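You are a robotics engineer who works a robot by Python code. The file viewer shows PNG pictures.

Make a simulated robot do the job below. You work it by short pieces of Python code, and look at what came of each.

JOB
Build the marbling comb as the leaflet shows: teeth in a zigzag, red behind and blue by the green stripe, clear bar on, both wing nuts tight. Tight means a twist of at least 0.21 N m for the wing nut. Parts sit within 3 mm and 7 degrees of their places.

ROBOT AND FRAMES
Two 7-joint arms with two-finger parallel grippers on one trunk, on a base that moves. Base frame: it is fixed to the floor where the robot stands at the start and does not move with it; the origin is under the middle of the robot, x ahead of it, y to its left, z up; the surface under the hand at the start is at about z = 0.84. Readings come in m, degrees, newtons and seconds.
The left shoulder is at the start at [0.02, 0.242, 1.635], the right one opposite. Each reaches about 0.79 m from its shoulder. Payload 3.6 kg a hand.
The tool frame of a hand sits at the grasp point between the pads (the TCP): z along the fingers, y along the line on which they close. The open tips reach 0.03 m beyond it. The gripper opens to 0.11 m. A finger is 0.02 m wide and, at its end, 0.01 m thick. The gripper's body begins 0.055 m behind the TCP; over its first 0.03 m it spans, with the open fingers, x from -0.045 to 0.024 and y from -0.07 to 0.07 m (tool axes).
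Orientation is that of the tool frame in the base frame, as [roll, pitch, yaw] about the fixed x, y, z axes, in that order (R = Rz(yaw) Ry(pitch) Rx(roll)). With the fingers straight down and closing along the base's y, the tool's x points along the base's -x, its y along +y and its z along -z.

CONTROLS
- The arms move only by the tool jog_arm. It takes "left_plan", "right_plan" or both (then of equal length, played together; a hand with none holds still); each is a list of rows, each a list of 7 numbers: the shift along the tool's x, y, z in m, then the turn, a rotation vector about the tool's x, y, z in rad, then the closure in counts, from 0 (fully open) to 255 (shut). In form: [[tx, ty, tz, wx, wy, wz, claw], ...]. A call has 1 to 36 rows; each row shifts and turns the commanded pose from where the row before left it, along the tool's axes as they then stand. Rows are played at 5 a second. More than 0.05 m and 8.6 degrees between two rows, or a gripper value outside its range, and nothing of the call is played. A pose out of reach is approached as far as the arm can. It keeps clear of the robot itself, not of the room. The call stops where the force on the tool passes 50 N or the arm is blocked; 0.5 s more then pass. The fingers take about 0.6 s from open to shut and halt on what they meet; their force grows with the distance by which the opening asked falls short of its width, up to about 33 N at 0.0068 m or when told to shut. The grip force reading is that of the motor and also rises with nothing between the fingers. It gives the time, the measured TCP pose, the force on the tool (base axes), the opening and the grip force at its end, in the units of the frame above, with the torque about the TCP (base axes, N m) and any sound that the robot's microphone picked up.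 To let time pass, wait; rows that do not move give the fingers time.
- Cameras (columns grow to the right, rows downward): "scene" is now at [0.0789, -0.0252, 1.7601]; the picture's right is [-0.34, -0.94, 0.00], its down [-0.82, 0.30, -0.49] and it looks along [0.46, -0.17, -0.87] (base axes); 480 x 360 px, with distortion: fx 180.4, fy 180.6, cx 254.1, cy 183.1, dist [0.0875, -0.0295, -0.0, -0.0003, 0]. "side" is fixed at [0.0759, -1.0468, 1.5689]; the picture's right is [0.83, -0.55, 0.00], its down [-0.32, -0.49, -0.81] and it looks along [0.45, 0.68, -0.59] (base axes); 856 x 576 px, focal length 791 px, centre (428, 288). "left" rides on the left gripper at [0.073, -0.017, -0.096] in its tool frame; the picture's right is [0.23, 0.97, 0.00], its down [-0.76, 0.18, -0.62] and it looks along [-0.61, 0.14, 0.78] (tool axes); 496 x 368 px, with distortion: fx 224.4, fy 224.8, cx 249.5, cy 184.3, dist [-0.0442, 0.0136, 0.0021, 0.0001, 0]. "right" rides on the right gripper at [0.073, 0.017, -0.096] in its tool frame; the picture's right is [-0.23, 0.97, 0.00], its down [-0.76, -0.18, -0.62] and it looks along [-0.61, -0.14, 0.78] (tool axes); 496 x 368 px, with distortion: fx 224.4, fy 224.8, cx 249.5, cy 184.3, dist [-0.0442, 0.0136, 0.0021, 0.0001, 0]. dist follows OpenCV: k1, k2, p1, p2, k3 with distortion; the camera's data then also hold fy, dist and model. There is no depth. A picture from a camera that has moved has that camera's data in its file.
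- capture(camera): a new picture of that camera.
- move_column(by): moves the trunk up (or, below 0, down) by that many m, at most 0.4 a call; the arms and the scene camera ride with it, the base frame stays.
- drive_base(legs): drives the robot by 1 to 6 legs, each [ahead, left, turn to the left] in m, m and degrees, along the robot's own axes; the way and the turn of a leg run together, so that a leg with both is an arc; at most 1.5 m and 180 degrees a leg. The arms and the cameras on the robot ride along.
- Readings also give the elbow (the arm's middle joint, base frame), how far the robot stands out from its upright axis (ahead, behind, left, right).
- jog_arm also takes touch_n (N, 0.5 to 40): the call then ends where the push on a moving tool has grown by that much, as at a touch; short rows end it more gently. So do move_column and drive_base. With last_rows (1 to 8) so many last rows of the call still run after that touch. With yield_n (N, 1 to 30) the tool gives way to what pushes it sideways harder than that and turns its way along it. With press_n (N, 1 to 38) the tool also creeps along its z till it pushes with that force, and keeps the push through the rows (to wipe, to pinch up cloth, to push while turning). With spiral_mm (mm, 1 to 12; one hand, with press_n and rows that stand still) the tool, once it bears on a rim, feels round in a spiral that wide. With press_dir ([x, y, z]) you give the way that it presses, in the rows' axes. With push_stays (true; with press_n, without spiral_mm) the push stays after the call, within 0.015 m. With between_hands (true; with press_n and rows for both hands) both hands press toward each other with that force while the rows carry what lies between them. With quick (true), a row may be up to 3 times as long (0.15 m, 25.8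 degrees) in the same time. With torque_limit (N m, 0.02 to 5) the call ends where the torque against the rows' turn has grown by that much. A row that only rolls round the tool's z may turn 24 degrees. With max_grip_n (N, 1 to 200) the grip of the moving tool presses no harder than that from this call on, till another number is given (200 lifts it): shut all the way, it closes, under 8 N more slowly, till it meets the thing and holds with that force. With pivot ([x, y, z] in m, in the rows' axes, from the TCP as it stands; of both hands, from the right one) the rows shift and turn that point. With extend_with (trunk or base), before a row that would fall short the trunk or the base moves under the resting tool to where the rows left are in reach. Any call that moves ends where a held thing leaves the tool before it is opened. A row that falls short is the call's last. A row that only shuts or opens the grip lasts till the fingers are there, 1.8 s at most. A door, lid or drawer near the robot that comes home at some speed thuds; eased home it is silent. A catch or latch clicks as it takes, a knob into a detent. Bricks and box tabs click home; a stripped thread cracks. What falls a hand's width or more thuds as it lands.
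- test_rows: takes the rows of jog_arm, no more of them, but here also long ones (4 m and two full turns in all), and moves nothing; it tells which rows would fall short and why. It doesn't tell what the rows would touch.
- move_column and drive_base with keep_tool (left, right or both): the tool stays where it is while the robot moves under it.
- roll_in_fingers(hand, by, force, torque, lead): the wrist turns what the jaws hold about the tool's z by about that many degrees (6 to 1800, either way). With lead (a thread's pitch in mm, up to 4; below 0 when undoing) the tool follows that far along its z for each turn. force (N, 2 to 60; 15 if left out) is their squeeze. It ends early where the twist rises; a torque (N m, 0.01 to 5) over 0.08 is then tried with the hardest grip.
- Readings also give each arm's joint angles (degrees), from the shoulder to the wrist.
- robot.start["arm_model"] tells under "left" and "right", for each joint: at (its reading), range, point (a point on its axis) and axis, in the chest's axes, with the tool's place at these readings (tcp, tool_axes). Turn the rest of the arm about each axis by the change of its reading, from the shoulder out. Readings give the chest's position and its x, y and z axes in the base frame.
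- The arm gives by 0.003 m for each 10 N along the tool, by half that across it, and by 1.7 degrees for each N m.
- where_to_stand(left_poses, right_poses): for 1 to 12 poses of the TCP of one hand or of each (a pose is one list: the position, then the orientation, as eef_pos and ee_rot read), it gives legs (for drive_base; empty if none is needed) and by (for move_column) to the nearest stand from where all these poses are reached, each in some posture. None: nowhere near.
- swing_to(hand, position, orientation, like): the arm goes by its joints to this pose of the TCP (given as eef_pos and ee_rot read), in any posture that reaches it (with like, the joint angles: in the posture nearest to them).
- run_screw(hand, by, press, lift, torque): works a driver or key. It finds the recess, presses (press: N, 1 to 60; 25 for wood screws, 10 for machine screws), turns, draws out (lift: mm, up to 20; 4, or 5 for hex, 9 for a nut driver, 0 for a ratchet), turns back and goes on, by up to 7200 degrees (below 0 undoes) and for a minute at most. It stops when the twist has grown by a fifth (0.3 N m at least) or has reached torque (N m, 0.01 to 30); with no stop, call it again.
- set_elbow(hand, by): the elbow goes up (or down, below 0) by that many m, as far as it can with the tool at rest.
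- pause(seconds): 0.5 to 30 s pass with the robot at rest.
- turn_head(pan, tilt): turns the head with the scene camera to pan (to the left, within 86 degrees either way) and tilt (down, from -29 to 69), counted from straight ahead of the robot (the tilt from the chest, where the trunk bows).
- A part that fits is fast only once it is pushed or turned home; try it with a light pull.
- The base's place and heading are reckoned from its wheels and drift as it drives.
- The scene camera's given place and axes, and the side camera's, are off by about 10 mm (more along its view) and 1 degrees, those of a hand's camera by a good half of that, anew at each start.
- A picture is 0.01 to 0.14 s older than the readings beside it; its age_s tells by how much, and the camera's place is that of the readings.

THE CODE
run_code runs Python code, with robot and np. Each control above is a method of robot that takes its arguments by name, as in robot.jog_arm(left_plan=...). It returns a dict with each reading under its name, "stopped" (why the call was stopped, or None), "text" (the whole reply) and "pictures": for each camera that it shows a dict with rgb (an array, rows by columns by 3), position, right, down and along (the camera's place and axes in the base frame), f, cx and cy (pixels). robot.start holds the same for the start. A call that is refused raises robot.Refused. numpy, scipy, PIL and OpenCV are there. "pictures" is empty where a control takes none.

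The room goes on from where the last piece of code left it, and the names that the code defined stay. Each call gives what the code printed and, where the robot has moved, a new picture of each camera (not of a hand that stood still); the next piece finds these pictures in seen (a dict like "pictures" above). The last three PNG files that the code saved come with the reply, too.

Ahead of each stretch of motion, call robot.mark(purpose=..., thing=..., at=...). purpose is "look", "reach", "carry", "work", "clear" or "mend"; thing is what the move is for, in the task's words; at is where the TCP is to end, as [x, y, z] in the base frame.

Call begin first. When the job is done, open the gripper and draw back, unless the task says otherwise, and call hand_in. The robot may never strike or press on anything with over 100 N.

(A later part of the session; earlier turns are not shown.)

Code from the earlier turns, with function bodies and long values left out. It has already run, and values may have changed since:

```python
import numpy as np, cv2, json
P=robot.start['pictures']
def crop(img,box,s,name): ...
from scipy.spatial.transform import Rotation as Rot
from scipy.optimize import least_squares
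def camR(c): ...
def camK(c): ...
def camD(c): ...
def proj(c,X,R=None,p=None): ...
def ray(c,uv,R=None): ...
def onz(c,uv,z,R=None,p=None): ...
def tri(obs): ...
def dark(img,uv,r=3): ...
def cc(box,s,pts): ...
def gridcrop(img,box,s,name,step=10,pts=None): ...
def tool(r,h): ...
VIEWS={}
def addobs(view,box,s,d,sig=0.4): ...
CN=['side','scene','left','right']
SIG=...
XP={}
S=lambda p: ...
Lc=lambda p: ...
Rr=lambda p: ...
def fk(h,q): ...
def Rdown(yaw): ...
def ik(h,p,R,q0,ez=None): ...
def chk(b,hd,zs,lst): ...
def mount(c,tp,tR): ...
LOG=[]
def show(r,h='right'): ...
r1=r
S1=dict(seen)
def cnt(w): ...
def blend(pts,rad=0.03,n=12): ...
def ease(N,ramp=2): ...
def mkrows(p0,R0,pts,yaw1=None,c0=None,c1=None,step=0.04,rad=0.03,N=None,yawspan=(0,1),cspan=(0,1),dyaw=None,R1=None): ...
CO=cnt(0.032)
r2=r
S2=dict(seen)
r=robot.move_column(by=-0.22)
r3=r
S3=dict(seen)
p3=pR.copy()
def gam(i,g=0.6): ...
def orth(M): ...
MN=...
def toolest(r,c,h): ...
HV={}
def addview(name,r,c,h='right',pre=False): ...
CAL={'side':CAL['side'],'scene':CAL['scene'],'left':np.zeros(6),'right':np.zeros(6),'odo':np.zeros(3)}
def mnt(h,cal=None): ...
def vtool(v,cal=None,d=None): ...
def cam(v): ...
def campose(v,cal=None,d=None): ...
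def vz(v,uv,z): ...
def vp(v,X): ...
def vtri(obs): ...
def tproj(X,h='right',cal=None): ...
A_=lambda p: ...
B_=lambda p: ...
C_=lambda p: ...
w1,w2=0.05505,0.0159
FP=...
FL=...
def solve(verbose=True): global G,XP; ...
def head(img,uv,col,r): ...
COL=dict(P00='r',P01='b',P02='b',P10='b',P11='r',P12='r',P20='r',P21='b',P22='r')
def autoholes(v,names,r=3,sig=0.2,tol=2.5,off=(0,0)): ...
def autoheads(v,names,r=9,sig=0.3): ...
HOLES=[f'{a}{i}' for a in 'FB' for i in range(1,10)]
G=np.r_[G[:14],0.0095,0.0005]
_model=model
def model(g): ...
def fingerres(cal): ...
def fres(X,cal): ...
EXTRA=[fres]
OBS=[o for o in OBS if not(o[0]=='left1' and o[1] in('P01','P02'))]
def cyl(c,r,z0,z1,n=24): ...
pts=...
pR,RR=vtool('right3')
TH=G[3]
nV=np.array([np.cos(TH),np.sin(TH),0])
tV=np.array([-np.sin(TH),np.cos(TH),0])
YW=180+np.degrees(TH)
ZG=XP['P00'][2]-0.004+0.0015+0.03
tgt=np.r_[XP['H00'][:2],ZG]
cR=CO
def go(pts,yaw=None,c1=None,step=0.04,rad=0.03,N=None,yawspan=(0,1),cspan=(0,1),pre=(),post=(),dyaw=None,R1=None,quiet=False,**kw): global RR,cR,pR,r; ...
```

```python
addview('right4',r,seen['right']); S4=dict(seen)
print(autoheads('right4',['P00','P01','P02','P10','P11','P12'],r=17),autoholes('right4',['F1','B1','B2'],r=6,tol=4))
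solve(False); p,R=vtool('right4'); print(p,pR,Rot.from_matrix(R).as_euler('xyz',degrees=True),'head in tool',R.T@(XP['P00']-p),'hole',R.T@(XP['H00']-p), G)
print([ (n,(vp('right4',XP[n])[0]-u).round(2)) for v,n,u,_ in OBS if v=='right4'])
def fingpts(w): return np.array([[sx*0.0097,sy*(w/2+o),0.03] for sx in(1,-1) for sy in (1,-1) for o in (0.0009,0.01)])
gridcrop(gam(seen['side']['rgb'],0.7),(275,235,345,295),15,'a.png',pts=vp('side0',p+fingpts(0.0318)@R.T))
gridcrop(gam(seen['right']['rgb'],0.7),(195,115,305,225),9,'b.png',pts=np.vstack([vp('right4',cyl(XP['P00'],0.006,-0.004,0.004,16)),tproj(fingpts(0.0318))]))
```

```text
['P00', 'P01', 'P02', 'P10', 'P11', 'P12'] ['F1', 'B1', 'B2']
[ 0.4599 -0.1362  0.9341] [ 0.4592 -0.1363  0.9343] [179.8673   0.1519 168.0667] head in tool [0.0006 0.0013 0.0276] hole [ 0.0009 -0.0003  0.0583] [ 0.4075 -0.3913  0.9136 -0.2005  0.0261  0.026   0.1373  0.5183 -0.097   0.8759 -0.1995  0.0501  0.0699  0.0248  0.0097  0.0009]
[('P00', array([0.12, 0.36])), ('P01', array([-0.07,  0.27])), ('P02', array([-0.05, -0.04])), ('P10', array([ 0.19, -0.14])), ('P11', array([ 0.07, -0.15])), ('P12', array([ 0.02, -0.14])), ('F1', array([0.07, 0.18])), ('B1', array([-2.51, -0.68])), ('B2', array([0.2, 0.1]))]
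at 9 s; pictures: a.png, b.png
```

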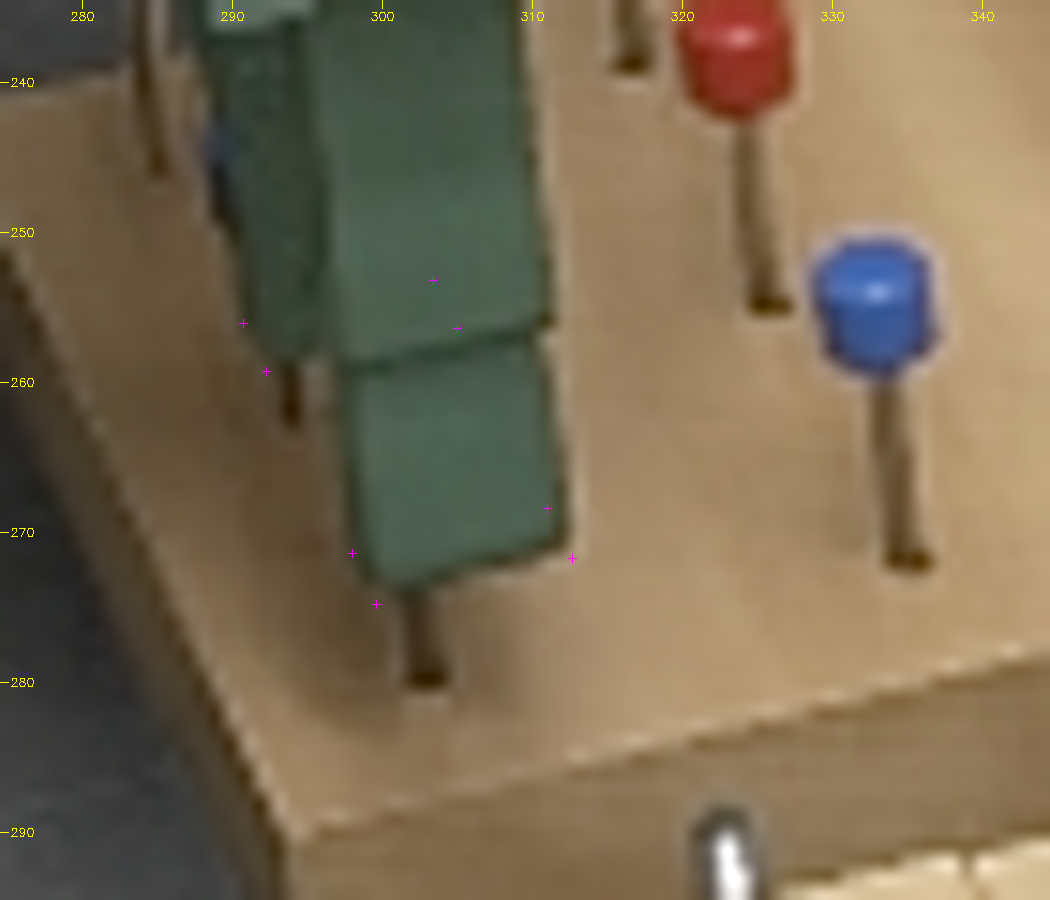

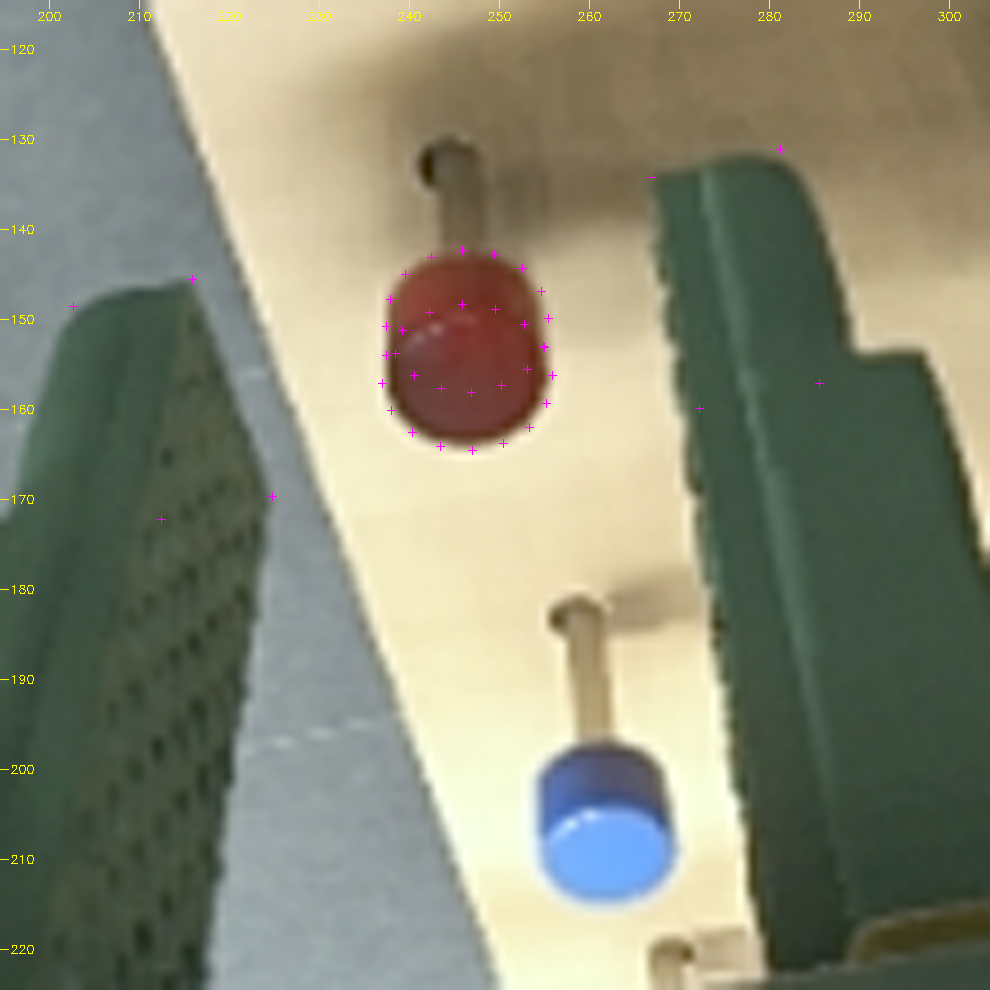

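```python
OBS=[o for o in OBS if not(o[0]=='right4' and o[1]=='B1')]
pR,RR=vtool('right4')
CG=cnt(0.0085)
def still(cs,**kw):
    global cR,r
    r=robot.jog_arm(right_plan=[[0]*6+[c] for c in cs],**kw); cR=cs[-1]; show(r); return r
still([cnt(0.016),CG,CG])
print(r['text'])
if 0.008<r['right_opening']<0.0135:
    tgt=np.r_[XP['B1'][:2],1.008]
    robot.mark(purpose='carry',thing='red tooth',at=tgt.tolist())
    go([pR+[0,0,0.112],tgt+[0,0,0.038],tgt],YW,step=0.03,rad=[0.04,0.025])
```

```text
t 10.0 stop None | pos [0.4595, -0.1376, 0.936] rot [179.9, 0.2, 168.1] F [-1.1, -0.3, 1.2] M [0.01, 0.07, 0.05] open 0.011 grip 9.6 
   q [14.0, 6.8, -21.9, 87.9, 51.9, -120.0, 89.5] elbow [0.2238, -0.3057, 1.1147] chest [0.0414, -0.0761, 1.4149]
clock: 10.0
left_eef_pos: [0.3062, 0.2225, 0.9991]
left_ee_rot: [180.0, 0.0, -165.0]
left_ft_force: [-0.1, -0.1, -0.4]
left_mean force: [-0.09, 0.02, 0.02]
left_moment: [0.01, -0.02, 0.01]
left_opening: 0.1101
left_grasp_force: 0.0
left_joint angles: [8.3, 23.4, -23.8, 111.7, 76.9, -136.5, 82.3]
left_elbow: [0.0309, 0.2861, 1.1287]
right_eef_pos: [0.4595, -0.1376, 0.936]
right_ee_rot: [179.9, 0.2, 168.1]
right_ft_force: [-1.1, -0.3, 1.2]
right_mean force: [0.23, 0.13, 0.19]
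right_moment: [0.01, 0.07, 0.05]
right_opening: 0.011
right_grasp_force: 9.6
right_joint angles: [14.0, 6.8, -21.9, 87.9, 51.9, -120.0, 89.5]
right_elbow: [0.2238, -0.3057, 1.1147]
right joints allow a turn about the tool's z of: [60.0, -280.0]
trunk travel left (down, up): [-0.528, 0.235]
robot x, y, heading: [0.0329, -0.0763, 14.9]
stands out: [0.451, 0.295, 0.426, 0.332]
chest position: [0.0414, -0.0761, 1.4149]
chest axes: [[0.9656, 0.2591, -0.0199], [-0.2592, 0.9658, -0.0001], [0.0192, 0.0052, 0.9998]]
head pan, tilt: [-20.0, 60.9]
t 12.9 stop stopped in row 9 (right hand): the held thing left the tool; the commanded pose is now the measured one | pos [0.4509, -0.2179, 1.0471] rot [-179.9, 0.1, 168.6] F [0.1, 0.0, -0.2] M [-0.03, -0.02, -0.02] open 0.0081 grip 0.1 
   q [27.4, 42.8, -43.2, 113.1, 92.7, -124.5, 117.6] elbow [0.2996, -0.4626, 1.206] chest [0.043, -0.0746, 1.415]
   cmd [ 0.441  -0.2918  1.008 ] 12 rows
at 13 s; pictures: scene, right, side
```

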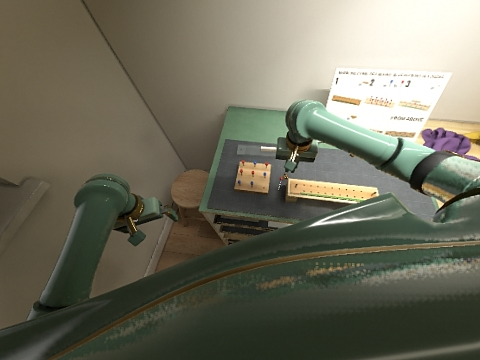

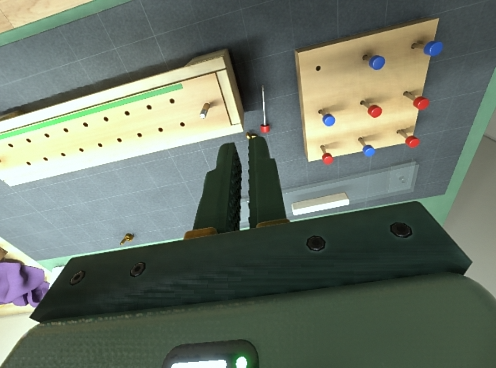

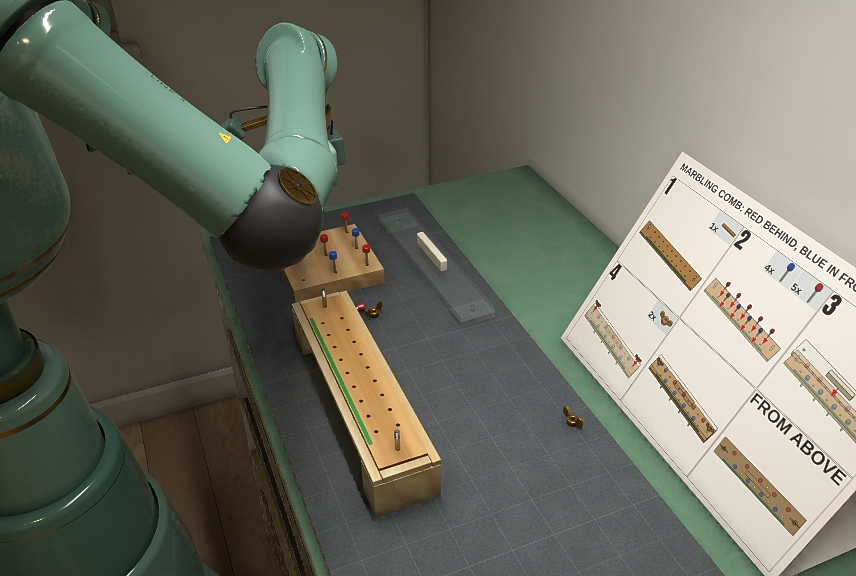

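```python
print(r['text'])
addview('right5',r,seen['right']); S5=dict(seen)
def pnp(v,extra=(),holes=HOLES,heads=(),hr=5,pr=12,verbose=True,tol=3.5):
    img=cam(v)['rgb']; w=HV[v]
    for it in range(2):
        ob=list(extra)
        for n in holes:
            q=vp(v,XP[n])[0]
            if not(hr+4<q[0]<496-hr-5 and hr+4<q[1]<368-hr-5): continue
            try: u=dark(img,q,hr)
            except Exception: continue
            if np.linalg.norm(u-q)<(tol if it==0 else 0.9): ob.append((n,u))
        for n in heads:
            u=head(img,vp(v,XP[n])[0],COL[n],pr)
            if u is not None and np.linalg.norm(u-vp(v,XP[n])[0])<(tol if it==0 else 1.0): ob.append((n,u))
        X=np.array([XP[n] for n,_ in ob]); U=np.array([u for _,u in ob])
        def f(d):
            R,p=campose(v,None,d); return np.r_[((proj(cam(v),X,R,p)-U)/0.2).ravel(),d/[.001,.001,.0007,.0015,.0015,.0015]]
        s=least_squares(f,w['d'],loss='cauchy',f_scale=1.5,x_scale=0.001); w['d']=s.x
    e=vp(v,X)-U
    if verbose: print(v,'n',len(ob),'rms',np.sqrt((e**2).mean()).round(2),'d',(s.x*[1e3,1e3,1e3,57.3,57.3,57.3]).round(2))
    w['ob']=ob
    return ob,e
ob,e=pnp('right5',hr=4); 
for n in COL:
    if n!='P00': print(n,(head(seen['right']['rgb'],vp('right5',XP[n])[0],COL[n],13)-vp('right5',XP[n])[0]).round(2))
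gridcrop(gam(seen['right']['rgb'],0.7),(215,45,335,160),9,'a.png')
gridcrop(gam(seen['side']['rgb'],0.7),(320,275,400,335),14,'b.png')
```

```text
clock: 12.9
left_eef_pos: [0.3053, 0.2227, 0.9987]
left_ee_rot: [180.0, -0.1, -165.0]
left_ft_force: [-0.4, -0.5, 0.1]
left_moment: [-0.03, 0.04, -0.03]
left_opening: 0.1101
left_grasp_force: 0.1
left_joint angles: [8.3, 23.4, -23.8, 111.7, 77.0, -136.6, 82.3]
left_elbow: [0.0309, 0.2861, 1.1287]
right_eef_pos: [0.4509, -0.2179, 1.0471]
right_ee_rot: [-179.9, 0.1, 168.6]
right_ft_force: [0.1, 0.0, -0.2]
right_moment: [-0.03, -0.02, -0.02]
right_opening: 0.0081
right_grasp_force: 0.1
right_joint angles: [27.4, 42.8, -43.2, 113.1, 92.7, -124.5, 117.6]
right_elbow: [0.2996, -0.4626, 1.206]
right joints allow a turn about the tool's z of: [50.0, -290.0]
trunk travel left (down, up): [-0.528, 0.235]
robot x, y, heading: [0.0329, -0.0762, 14.9]
stands out: [0.417, 0.295, 0.426, 0.516]
chest position: [0.043, -0.0746, 1.415]
chest axes: [[0.9656, 0.2591, -0.0207], [-0.2592, 0.9658, -0.0008], [0.0198, 0.0061, 0.9998]]
head pan, tilt: [-20.0, 60.9]
heard: thud
stopped in row 9 (right hand): the held thing left the tool; the commanded pose is now the measured one
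right5 n 18 rms 0.04 d [-0.41 -0.66 -0.38  0.05 -0.   -0.01]
P01 [0.61 0.17]
P02 [0.93 0.08]
P10 [ 0.7  -0.55]
P11 [0.24 0.15]
P12 [0.42 0.27]
P20 [0.31 0.21]
P21 [1.12 0.26]
P22 [0.51 0.17]
at 13 s; pictures: a.png, b.png
```

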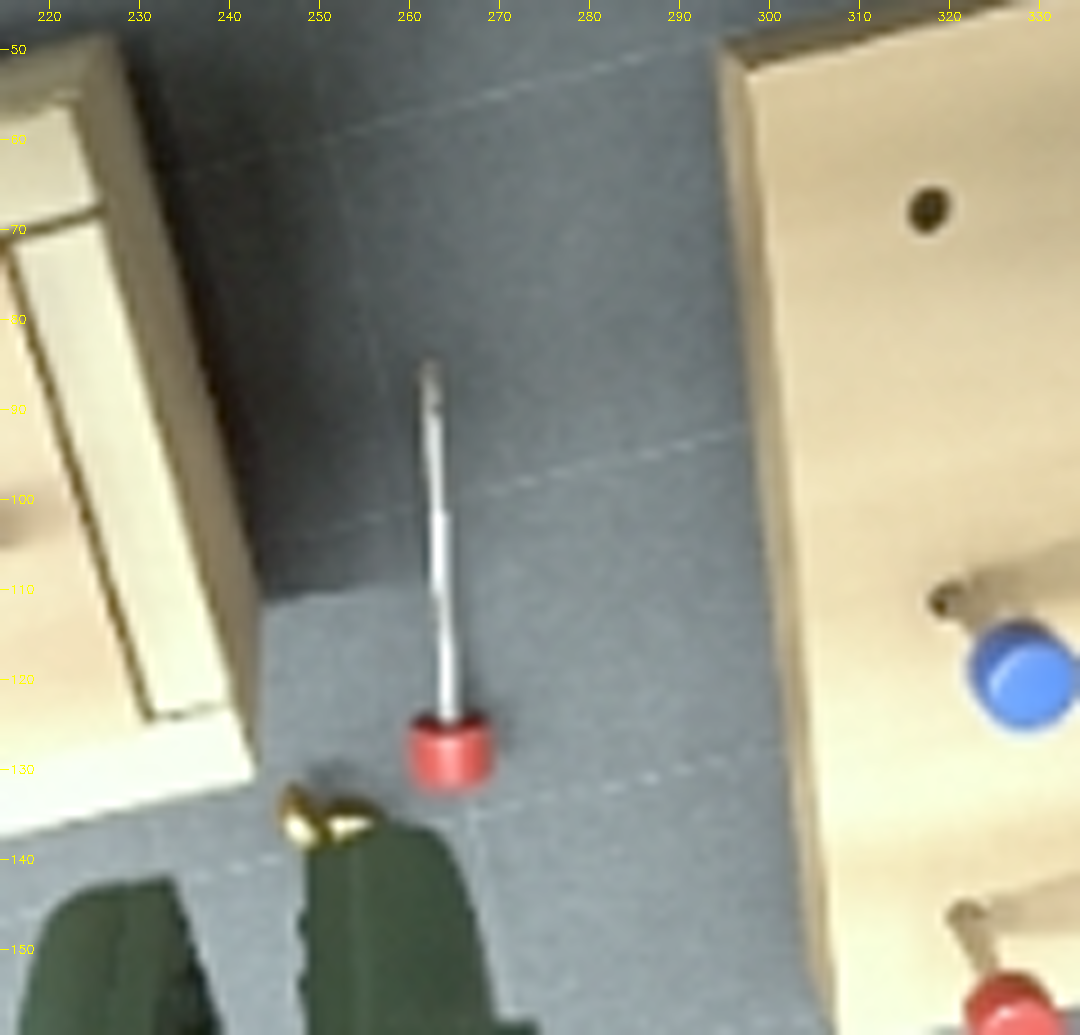

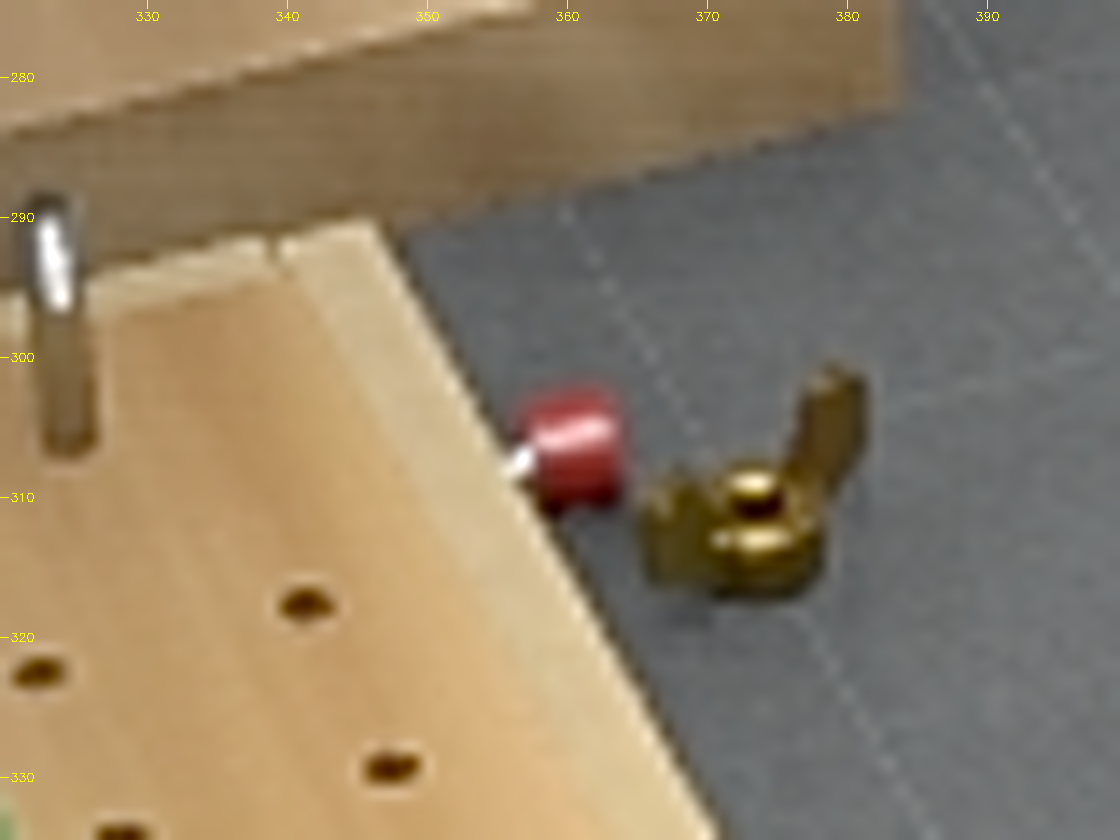

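```python
a=P['side']['rgb'].astype(float); b=S5['side']['rgb'].astype(float)
def shift(a,b,box):
    A=cv2.cvtColor(a[box[1]:box[3],box[0]:box[2]].astype(np.float32),cv2.COLOR_RGB2GRAY);B=cv2.cvtColor(b[box[1]:box[3],box[0]:box[2]].astype(np.float32),cv2.COLOR_RGB2GRAY)
    W=np.eye(2,3,dtype=np.float32); c,W=cv2.findTransformECC(A,B,W,cv2.MOTION_TRANSLATION,(3,100,1e-6),None,3); return W[:,2],round(c,3)
for n,box in dict(blockcorner=(372,258,392,288),blockcorner2=(288,284,312,298),P10=(325,247,342,275),P20=(358,241,374,268),P21=(348,226,363,251),P22=(336,208,352,235),P11=(318,232,331,258),nut=(366,298,386,320),board=(320,335,400,430),bar=(410,225,455,275)).items(): print(n,shift(a,b,box))
R5=lambda p:cc((215,45),9,[p])[0]; Sb=lambda p:cc((320,275),14,[p])[0]
hd,e=vtri([('right5',R5((451,753))),('side0',Sb((572,452)))]); print('head',hd,e)
ZM=G[9]-G[13]; print('mat',ZM)
hd2=vz('right5',R5((451,753)),ZM+0.006)[0]; tip=vz('right5',R5((429,358)),ZM+0.0015)[0]; print(hd2,tip,np.linalg.norm(hd2-tip),np.degrees(np.arctan2(*(hd2-tip)[1::-1])))
print('H00',vz('right5',dark(S5['right']['rgb'],R5((929,209)),4),G[9]),XP['H00'],'C00',vz('right5',R5((748,74)),G[9]),XP['C00'])
for n in ('J0','J1','N1','C00','C20'): print(n,XP[n]@nV,XP[n]@tV)
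print('head nt',hd2@nV,hd2@tV,'tip',tip@nV,tip@tV)
```

```text
blockcorner (array([-0.0184, -0.0299], dtype=float32), 0.999)
blockcorner2 (array([ 0.033 , -0.0216], dtype=float32), 0.987)
P10 (array([-0.4659,  0.1729], dtype=float32), 0.876)
P20 (array([-0.016 , -0.0219], dtype=float32), 0.999)
P21 (array([-0.0029, -0.023 ], dtype=float32), 0.998)
P22 (array([-0.0602, -0.0228], dtype=float32), 0.998)
P11 (array([-0.0972,  0.2385], dtype=float32), 0.864)
nut (array([0.1267, 0.0551], dtype=float32), 0.973)
board (array([0.0098, 0.0226], dtype=float32), 0.985)
bar (array([ 0.0178, -0.0038], dtype=float32), 1.0)
head [ 0.5091 -0.2187  0.8556] [array([-0.12, -0.43]), array([ 0.33, -0.24])]
mat 0.8510641507613116
[ 0.5091 -0.2187  0.8571] [ 0.4559 -0.1996  0.8526] 0.05673503541537781 -19.740503271953152
H00 [[ 0.4594 -0.136   0.8759]] [ 0.4592 -0.1362  0.8759] C00 [[ 0.4361 -0.1517  0.8759]] [ 0.4359 -0.1517  0.8759]
J0 0.43804696852878494 -0.1358788297652084
J1 0.5162958905976959 -0.13552395345184948
N1 0.5554972907154483 -0.1313697408460611
C00 0.4573739609212721 -0.061823512746663215
C20 0.5971634112839538 -0.06168100340328263
head nt 0.5424438540389886 -0.11291420954828071 tip 0.4864734342898053 -0.10479470484144053
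at 13 s; pictures: none, as the robot has not moved
```

```python
HD=hd2.copy(); TIPL=tip.copy(); dpin=(TIPL-HD)/np.linalg.norm(TIPL-HD)
Rb=Rot.from_euler('z',15,degrees=True).as_matrix(); bxy=np.array([0.042,-0.076])
def ikw(p,R,zs,q=None):
    q=np.array(r['right_joint angles']) if q is None else q
    q,e=ik('right',Rb.T@(np.array(p)-[*bxy,zs]),Rb.T@R,q); j=fk('right',q)[2]
    return q.round(0),round(e,1),(Rb@j[3]+[*bxy,zs]).round(2)
def Rtilt(yaw,t): return Rdown(yaw)@Rot.from_euler('y',t,degrees=True).as_matrix()  # t>0: fingers toward tool +x
ypin=np.degrees(np.arctan2(dpin[1],dpin[0])); print(ypin)
for zs in (1.40,1.32,1.25):
  for al in (30,40):
    R=Rtilt(ypin,al); p=HD-R[:,2]*0.025
    print(zs,al,'pick',*ikw(p,R,zs))
    for hn in ('B1','B9'):
        for dy in (-35,0,35):
            R=Rtilt(YW+dy,al-85); p=XP[hn]+[0,0,0.06]-R[:,2]*0.025
            print('    ',hn,dy,*ikw(p,R,zs))
```

```text
160.25949672804686
1.4 30 pick [  49.   11.  -42.   11.   91. -101.   57.] 2.1 [ 0.38 -0.28  1.22]
     B1 -35 [   9.   33.  -55.  111.   34. -147.  168.] 0.0 [ 0.22 -0.43  1.13]
     B1 0 [  15.   56.  -76.  123.    6. -105.  142.] 0.0 [ 0.24 -0.52  1.21]
     B1 35 [  8.  72. -72. 121. -27. -53. 121.] 0.0 [ 0.22 -0.58  1.28]
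     B9 -35 [  -5.   72.  -56.  121.   24. -112.  171.] 0.0 [ 0.2  -0.58  1.28]
     B9 0 [ -3.  86. -75. 119. -20. -78. 164.] 0.0 [ 0.21 -0.6   1.35]
     B9 35 [  69.   95. -146.  106.  -74.  -47.  171.] 9.8 [ 0.19 -0.61  1.38]
1.4 40 pick [  51.   13.  -60.   11.  115. -105.   58.] 27.6 [ 0.38 -0.29  1.22]
     B1 -35 [  10.   36.  -51.  116.   43. -142.  164.] 0.0 [ 0.23 -0.45  1.14]
     B1 0 [  12.   57.  -66.  126.   18. -100.  132.] 0.0 [ 0.24 -0.53  1.22]
     B1 35 [  4.  73. -60. 125.  -3. -50.  99.] 0.0 [ 0.22 -0.58  1.29]
     B9 -35 [ -1.  78. -58. 124.  30. -99. 165.] 0.0 [ 0.21 -0.59  1.31]
     B9 0 [ -1.  91. -72. 122. -12. -65. 154.] 0.0 [ 0.21 -0.6   1.38]
     B9 35 [-13.  97. -66. 109. -69. -40. 171.] 0.0 [ 0.22 -0.6   1.41]
1.32 30 pick [  40.   24.  -36.   53.  107. -128.   92.] 0.0 [ 0.35 -0.36  1.11]
     B1 -35 [   2.   27.  -40.  125.   35. -161.  158.] 0.0 [ 0.19 -0.41  1.03]
     B1 0 [  13.   60.  -67.  138.   18. -115.  138.] 0.0 [ 0.24 -0.54  1.15]
     B1 35 [  6.  83. -63. 136. -15. -56. 115.] 0.0 [ 0.22 -0.6   1.26]
     B9 -35 [ -25.   81.  -31.  136.   34. -119.  171.] 0.0 [ 0.2  -0.6   1.25]
     B9 0 [ -1. 100. -76. 133. -16. -79. 165.] 0.0 [ 0.21 -0.6   1.35]
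     B9 35 [ -13.   -0.   72.  117.  102. -112.  -27.] 0.0 [ 0.07 -0.34  1.01]
1.32 40 pick [  49.   17.  -33.   27.  107. -132.   81.] 0.0 [ 0.38 -0.31  1.14]
     B1 -35 [   1.   25.  -31.  129.   45. -161.  154.] 0.0 [ 0.18 -0.41  1.03]
     B1 0 [  12.   61.  -56.  140.   32. -113.  132.] 0.0 [ 0.24 -0.54  1.16]
     B1 35 [  8.  84. -57. 138.  10. -56.  98.] 0.0 [ 0.23 -0.6   1.26]
     B9 -35 [ -44.   48.   12.  138.   31. -107.  124.] 0.0 [ 0.07 -0.56  1.15]
     B9 0 [ 10. 105. -79. 135.  -8. -63. 152.] 0.0 [ 0.2  -0.6   1.38]
     B9 35 [ -19.    5.   65.  121.   96. -110.  -17.] 0.0 [ 0.05 -0.38  1.02]
1.25 30 pick [  43.   32.  -42.   68.  124. -136.  108.] 0.0 [ 0.36 -0.4   1.07]
     B1 -35 [   1.   14.  -28.  135.   24. -163.  136.] 0.0 [ 0.17 -0.36  0.95]
     B1 0 [  66.   59. -114.  143.   50. -137.  171.] 27.7 [ 0.35 -0.51  1.16]
     B1 35 [  99.   95. -146.  143.   -6.  -48.  105.] 17.6 [ 0.2  -0.61  1.22]
     B9 -35 [ -6. -22.  43. 143.   0. -79.  31.] 18.4 [ 0.09 -0.21  0.95]
     B9 0 [-65.  29.  43. 143.  28. -49.  57.] 3.7 [-0.05 -0.53  1.12]
     B9 35 [   6.    2.   84.  126.  125. -157.    8.] 0.0 [ 0.17 -0.33  0.94]
1.25 40 pick [  48.   28.  -44.   52.  135. -144.  106.] 0.0 [ 0.37 -0.37  1.07]
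     B1 -35 [   1.    6.  -18.  137.   29. -163.  125.] 0.0 [ 0.16 -0.32  0.94]
     B1 0 [ 105.   49. -146.  143.   60. -108.  171.] 30.3 [ 0.39 -0.47  1.28]
     B1 35 [ 111.   95. -146.  143.   30.  -50.   82.] 21.0 [ 0.2  -0.61  1.22]
     B9 -35 [ -65.   73.   34.  143.   54. -113.  146.] 18.5 [ 0.15 -0.61  1.2 ]
     B9 0 [-65.  36.  49. 143.  48. -64.  58.] 5.5 [-0.02 -0.55  1.13]
     B9 35 [  -1.    7.   75.  129.  119. -154.   14.] 0.0 [ 0.14 -0.36  0.94]
at 13 s; pictures: none, as the robot has not moved
```

```python
pR,RR=vtool('right5')
ZG=XP['P01'][2]+0.023
tgt=np.r_[XP['H01'][:2],ZG]
CO=cnt(0.028)
robot.mark(purpose='reach',thing='blue tooth',at=tgt.tolist())
go([tgt+[0,0,0.06],tgt],YW,CO,step=0.035,rad=0.035,cspan=(0,0.4),post=[CO])
```

```text
t 15.5 stop None | pos [0.4695, -0.0876, 0.9299] rot [-180.0, 0.0, 168.5] F [-0.5, 0.5, 0.1] M [0.02, -0.03, -0.05] open 0.0281 grip 0.1 
   q [31.6, 16.0, -52.2, 78.1, 66.4, -105.5, 103.2] elbow [0.3055, -0.3225, 1.1596] chest [0.042, -0.0765, 1.4157]
   cmd [ 0.4691 -0.0871  0.9295] 9 rows
at 15 s; pictures: scene, right, side
```

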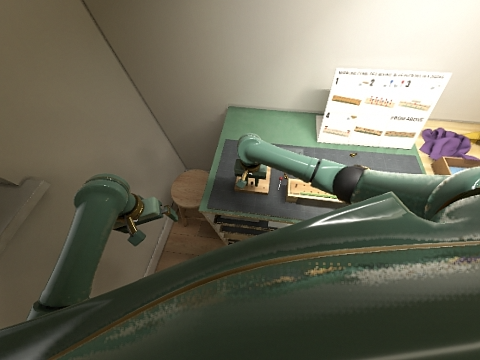

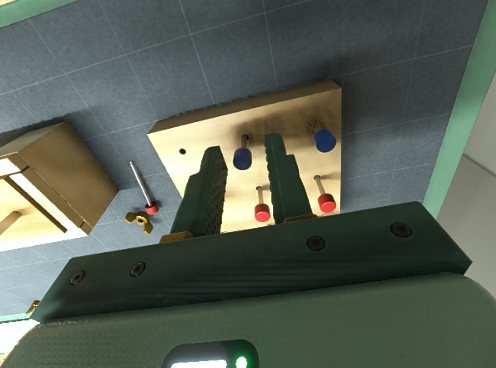

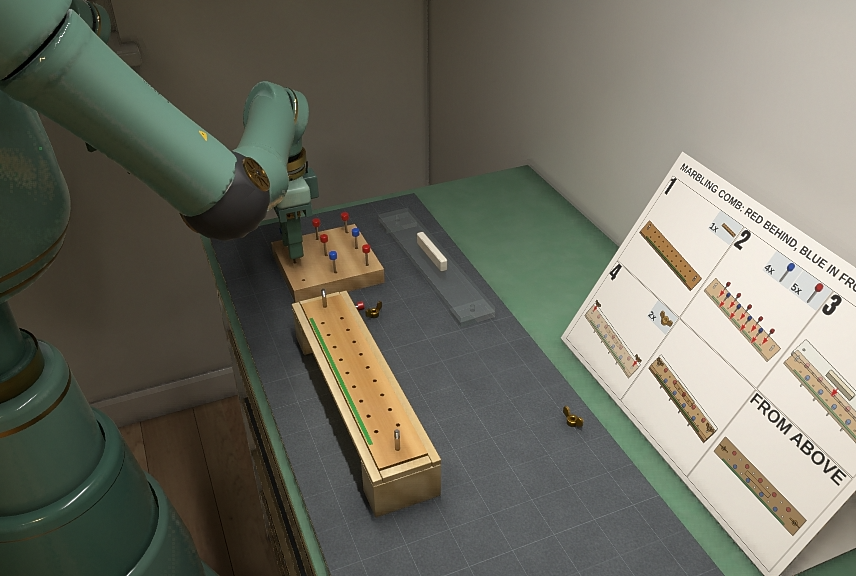

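```python
addview('right6',r,seen['right']); S6=dict(seen)
ob,e=pnp('right6',holes=['H00'],heads=['P01','P02','P11','P12'],pr=18,hr=6); print([n for n,_ in ob],e)
p,R=vtool('right6'); print(p,pR,'head in tool',R.T@(XP['P01']-p),'hole',R.T@(XP['H01']-p))
off=R.T@(XP['H01']-p)
if np.abs(off[:2]).max()<0.0011:
    pR,RR=p,R
    still([255],max_grip_n=20)
    g0=robot.capture(camera='right')['pictures']['right']['rgb']
    robot.mark(purpose='carry',thing='blue tooth',at=(pR+[0,0,0.04]).tolist())
    go([pR+[0,0,0.04]],step=0.011,post=[255])
    g1=robot.capture(camera='right')['pictures']['right']['rgb']
    gridcrop(gam(g0,0.6),(205,105,290,200),9,'a.png'); gridcrop(gam(g1,0.6),(205,105,290,200),9,'b.png')
```

```text
right6 n 5 rms 0.32 d [ 0.01 -0.41 -0.42  0.01  0.04 -0.  ]
['H00', 'P01', 'P02', 'P11', 'P12'] [[ 0.0383 -0.024 ]
 [-0.2228  0.2261]
 [ 0.3554  0.0642]
 [ 0.0036 -0.5918]
 [-0.066  -0.6454]]
[ 0.4695 -0.0869  0.929 ] [ 0.4691 -0.0871  0.9295] head in tool [ 0.0007 -0.0015  0.0225] hole [ 0.0003 -0.0002  0.0532]
t 16.8 stop None | pos [0.4693, -0.0875, 0.9301] rot [-180.0, 0.0, 168.5] F [-0.3, 0.7, 1.3] M [0.02, -0.01, -0.04] open 0.0104 grip 17.4 
   q [31.6, 16.0, -52.1, 78.1, 66.5, -105.6, 103.2] elbow [0.3055, -0.3225, 1.1596] chest [0.0418, -0.0766, 1.4157]
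t 18.7 stop None | pos [0.4687, -0.0864, 0.97] rot [179.9, 0.1, 168.6] F [0.2, 0.1, -0.4] M [-0.03, -0.03, 0.02] open 0.0104 grip 17.9 
   q [32.6, 17.7, -50.6, 85.7, 72.8, -115.0, 110.0] elbow [0.3158, -0.3301, 1.1681] chest [0.0421, -0.0765, 1.4157]
   cmd [ 0.4695 -0.0869  0.969 ] 7 rows
at 19 s; pictures: scene, right, side, a.png, b.png
```

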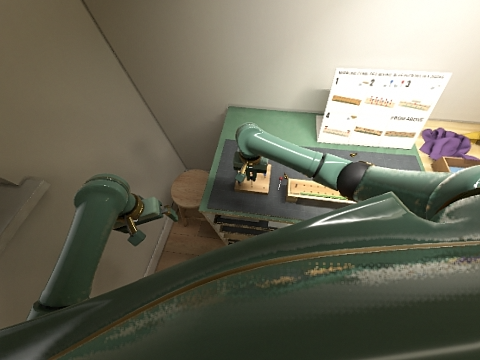

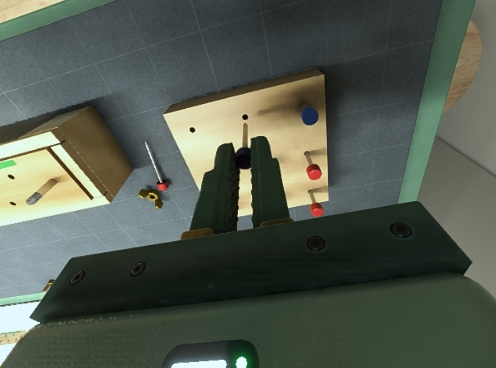

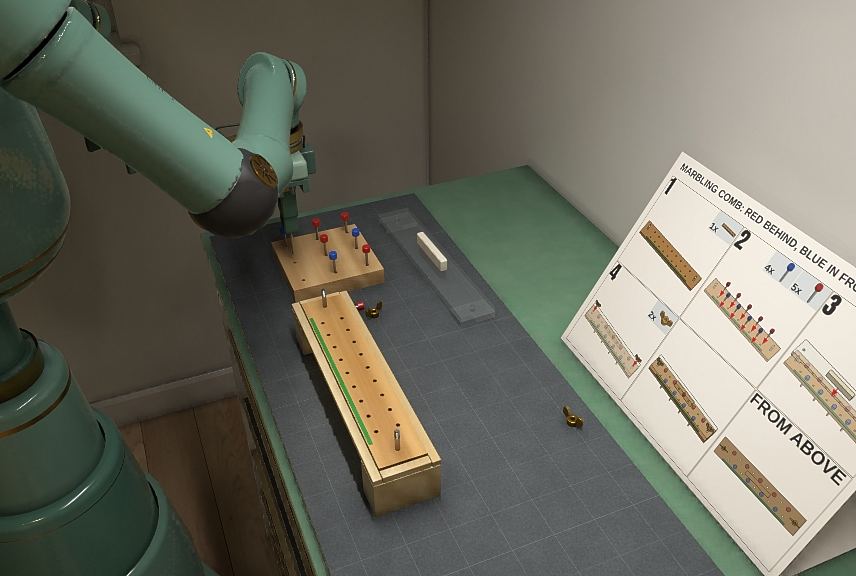

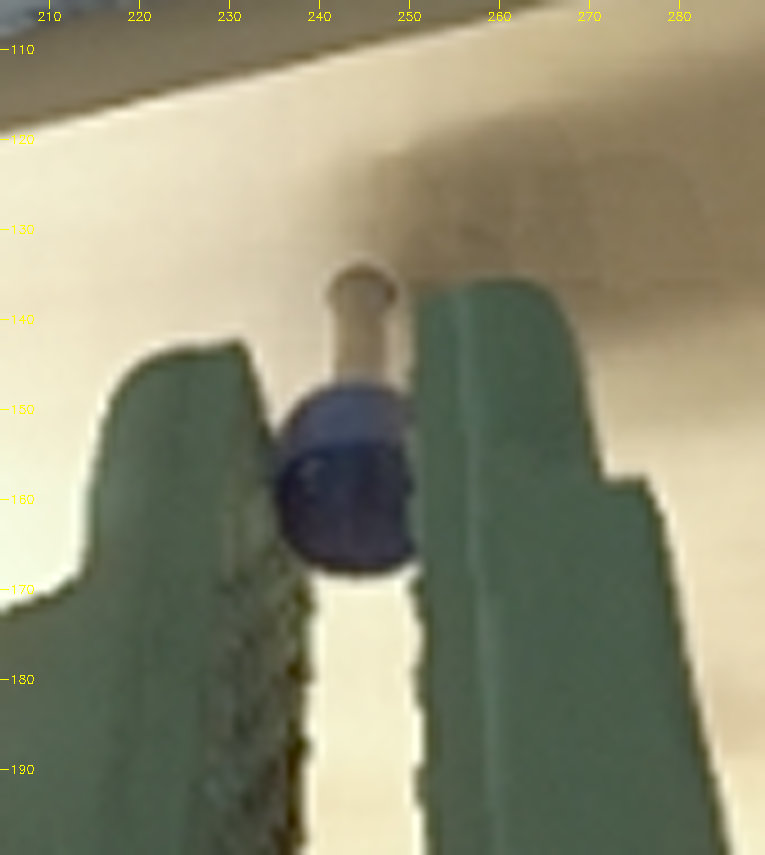

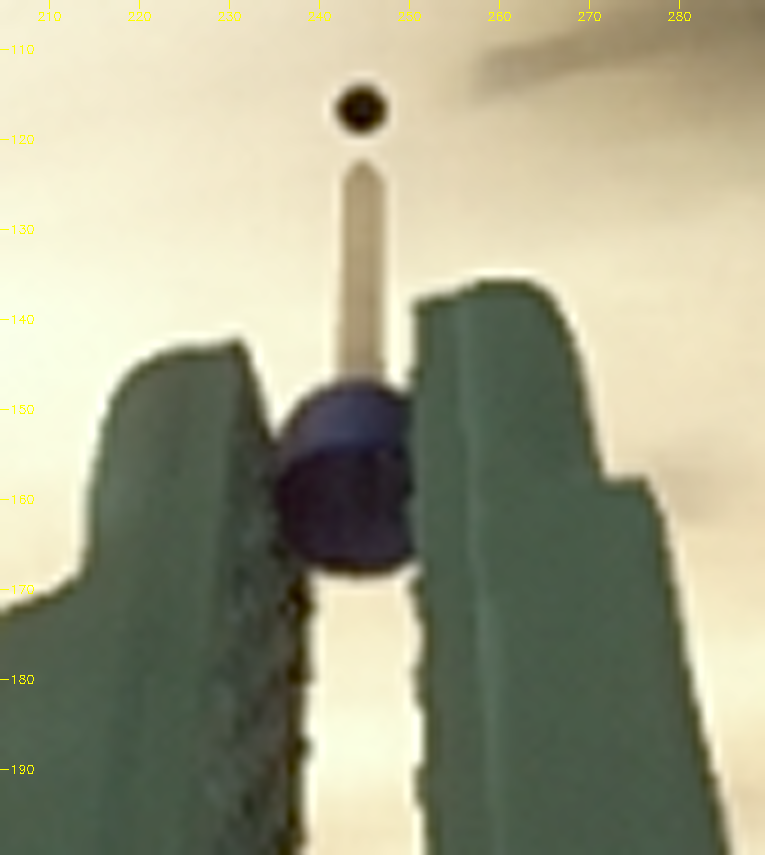

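```python
print(tproj(np.array([[0,0,0.078],[0.001,0,0.078],[0,0,0.0225]])))
tgt=np.r_[XP['F2'][:2],0.998]
robot.mark(purpose='carry',thing='blue tooth',at=tgt.tolist())
go([np.r_[pR[:2],1.04],np.r_[tgt[:2],1.04],tgt],YW,step=0.032,rad=[0.05,0.035],post=[255])
```

```text
[[245.2359 123.5785]
 [244.9425 122.4703]
 [244.5915 158.8622]]
t 21.7 stop None | pos [0.4087, -0.3112, 1.0] rot [179.9, -0.1, 168.8] F [0.3, 0.0, 0.8] M [0.02, 0.02, -0.04] open 0.0104 grip 17.5 
   q [5.1, 54.7, -30.4, 117.3, 81.0, -105.5, 98.9] elbow [0.2238, -0.531, 1.2231] chest [0.0418, -0.0768, 1.4155]
   cmd [ 0.4104 -0.3121  0.998 ] 14 rows
at 22 s; pictures: scene, right, side
```

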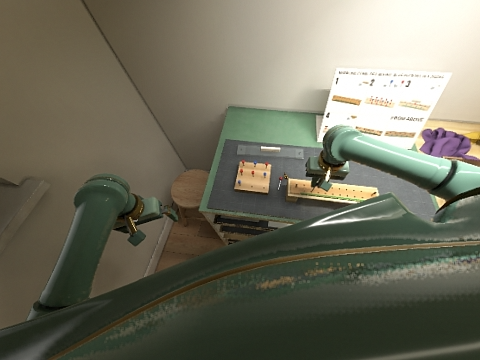

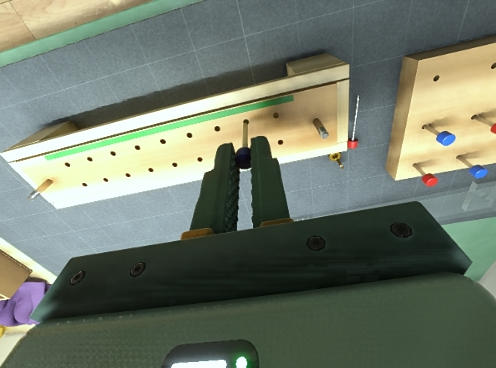

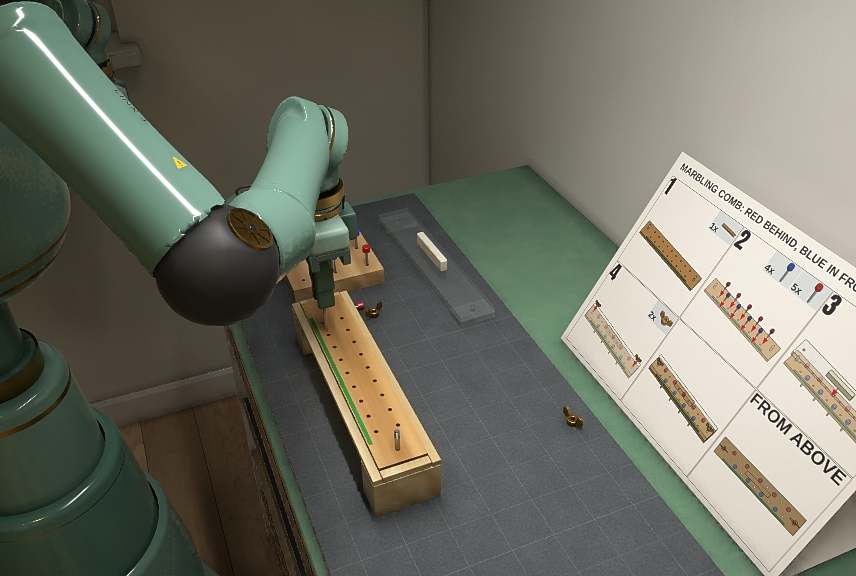

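```python
addview('right7',r,seen['right']); S7=dict(seen)
ob,e=pnp('right7',holes=[h for h in HOLES if h not in('F2','B2','B3')],hr=4)
p,R=vtool('right7'); print(p,pR,Rot.from_matrix(R).as_euler('xyz',degrees=True),'hole in tool',R.T@(XP['F2']-p))
tipT=np.array([0.0008,0,0.0785])
gridcrop(gam(seen['right']['rgb'],0.8),(215,105,285,180),13,'a.png',pts=np.vstack([vp('right7',cyl(XP['F2'],0.0025,0,0,8)),tproj(tipT)]))
gridcrop(gam(seen['side']['rgb'],0.8),(300,290,360,345),17,'b.png',pts=np.vstack([vp('side0',XP['F2']),vp('side0',p+R@tipT),vp('side0',p+fingpts(0.0104)@R.T)]))
```

```text
right7 n 15 rms 0.06 d [ 0.69 -0.72 -0.76  0.01 -0.01  0.01]
[ 0.409  -0.3119  0.999 ] [ 0.4104 -0.3121  0.998 ] [179.8816  -0.0703 168.8205] hole in tool [-0.0015 -0.0001  0.0853]
at 22 s; pictures: a.png, b.png
```

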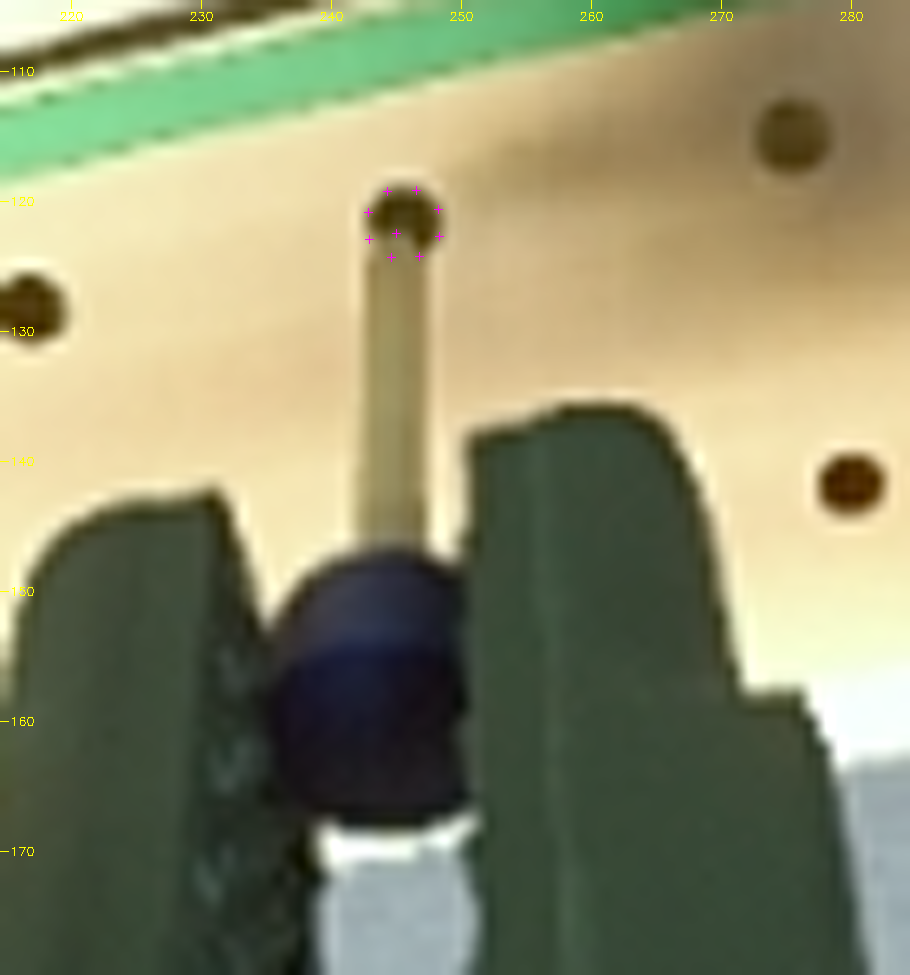

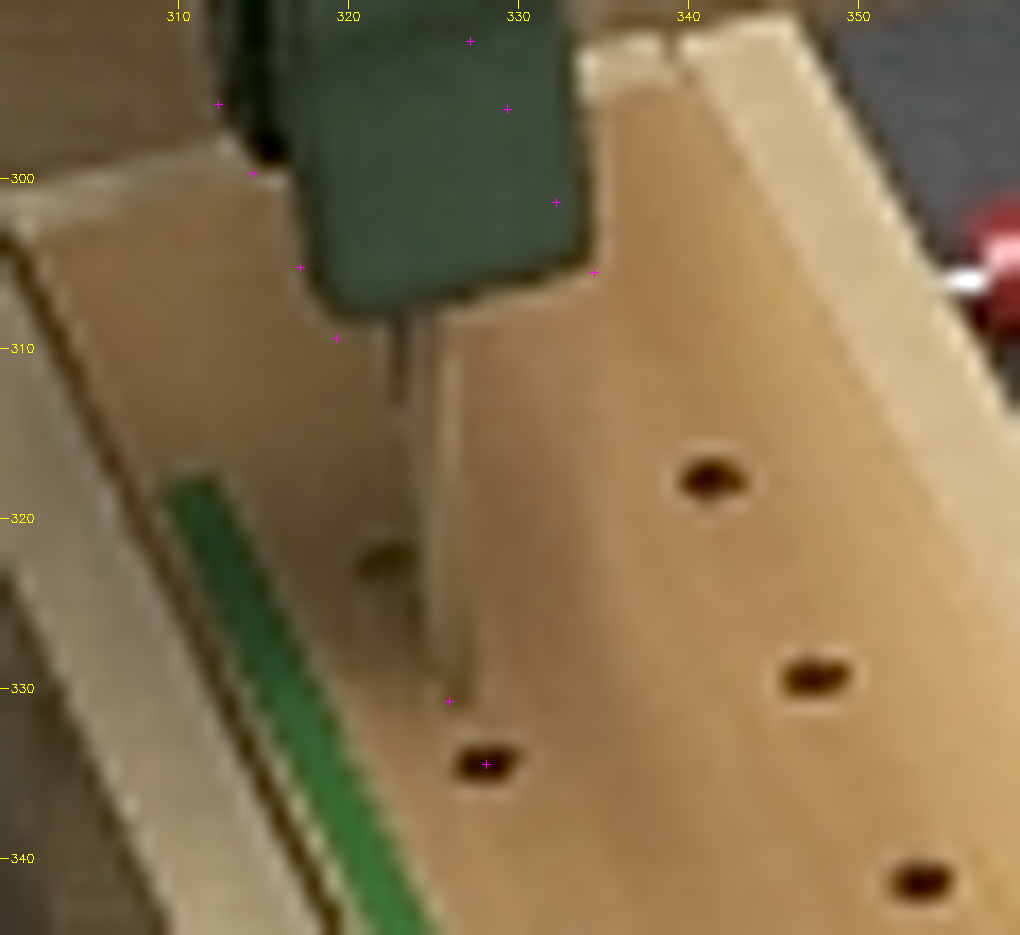

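```python
pR,RR=p,R
ZB=G[2]
def insert(hn,tipT,headT=None):
    global pR
    Rn=Rdown(YW)
    a=XP[hn]+[0,0,0.003]-Rn@tipT
    hx=tipT if headT is None else headT
    b=XP[hn]-Rn@np.r_[hx[:2],0.031]
    robot.mark(purpose='work',thing=('blue' if hn[0]=='F' else 'red')+' tooth',at=b.tolist())
    r1_,p,R=mkrows(pR,RR,[a],YW,255,N=1); r2_,p,R=mkrows(p,R,[b],None,255,N=4)
    return r1_+r2_,p,R
rows,p_,R_=insert('F2',np.array([0.0007,0,0.0785]))
r=robot.jog_arm(right_plan=rows,touch_n=5); show(r); pR,RR=p_,R_; print(pR)
```

```text
t 24.4 stop None | pos [0.4115, -0.313, 0.9468] rot [-180.0, 0.3, 168.2] F [-1.3, -0.9, 1.4] M [-0.01, 0.06, 0.03] open 0.0104 grip 17.3 
   q [3.2, 49.4, -32.1, 108.3, 71.5, -97.5, 91.4] elbow [0.213, -0.5143, 1.2006] chest [0.0417, -0.0766, 1.4155]
[ 0.411  -0.3122  0.9446]
at 24 s; pictures: scene, right, side
```

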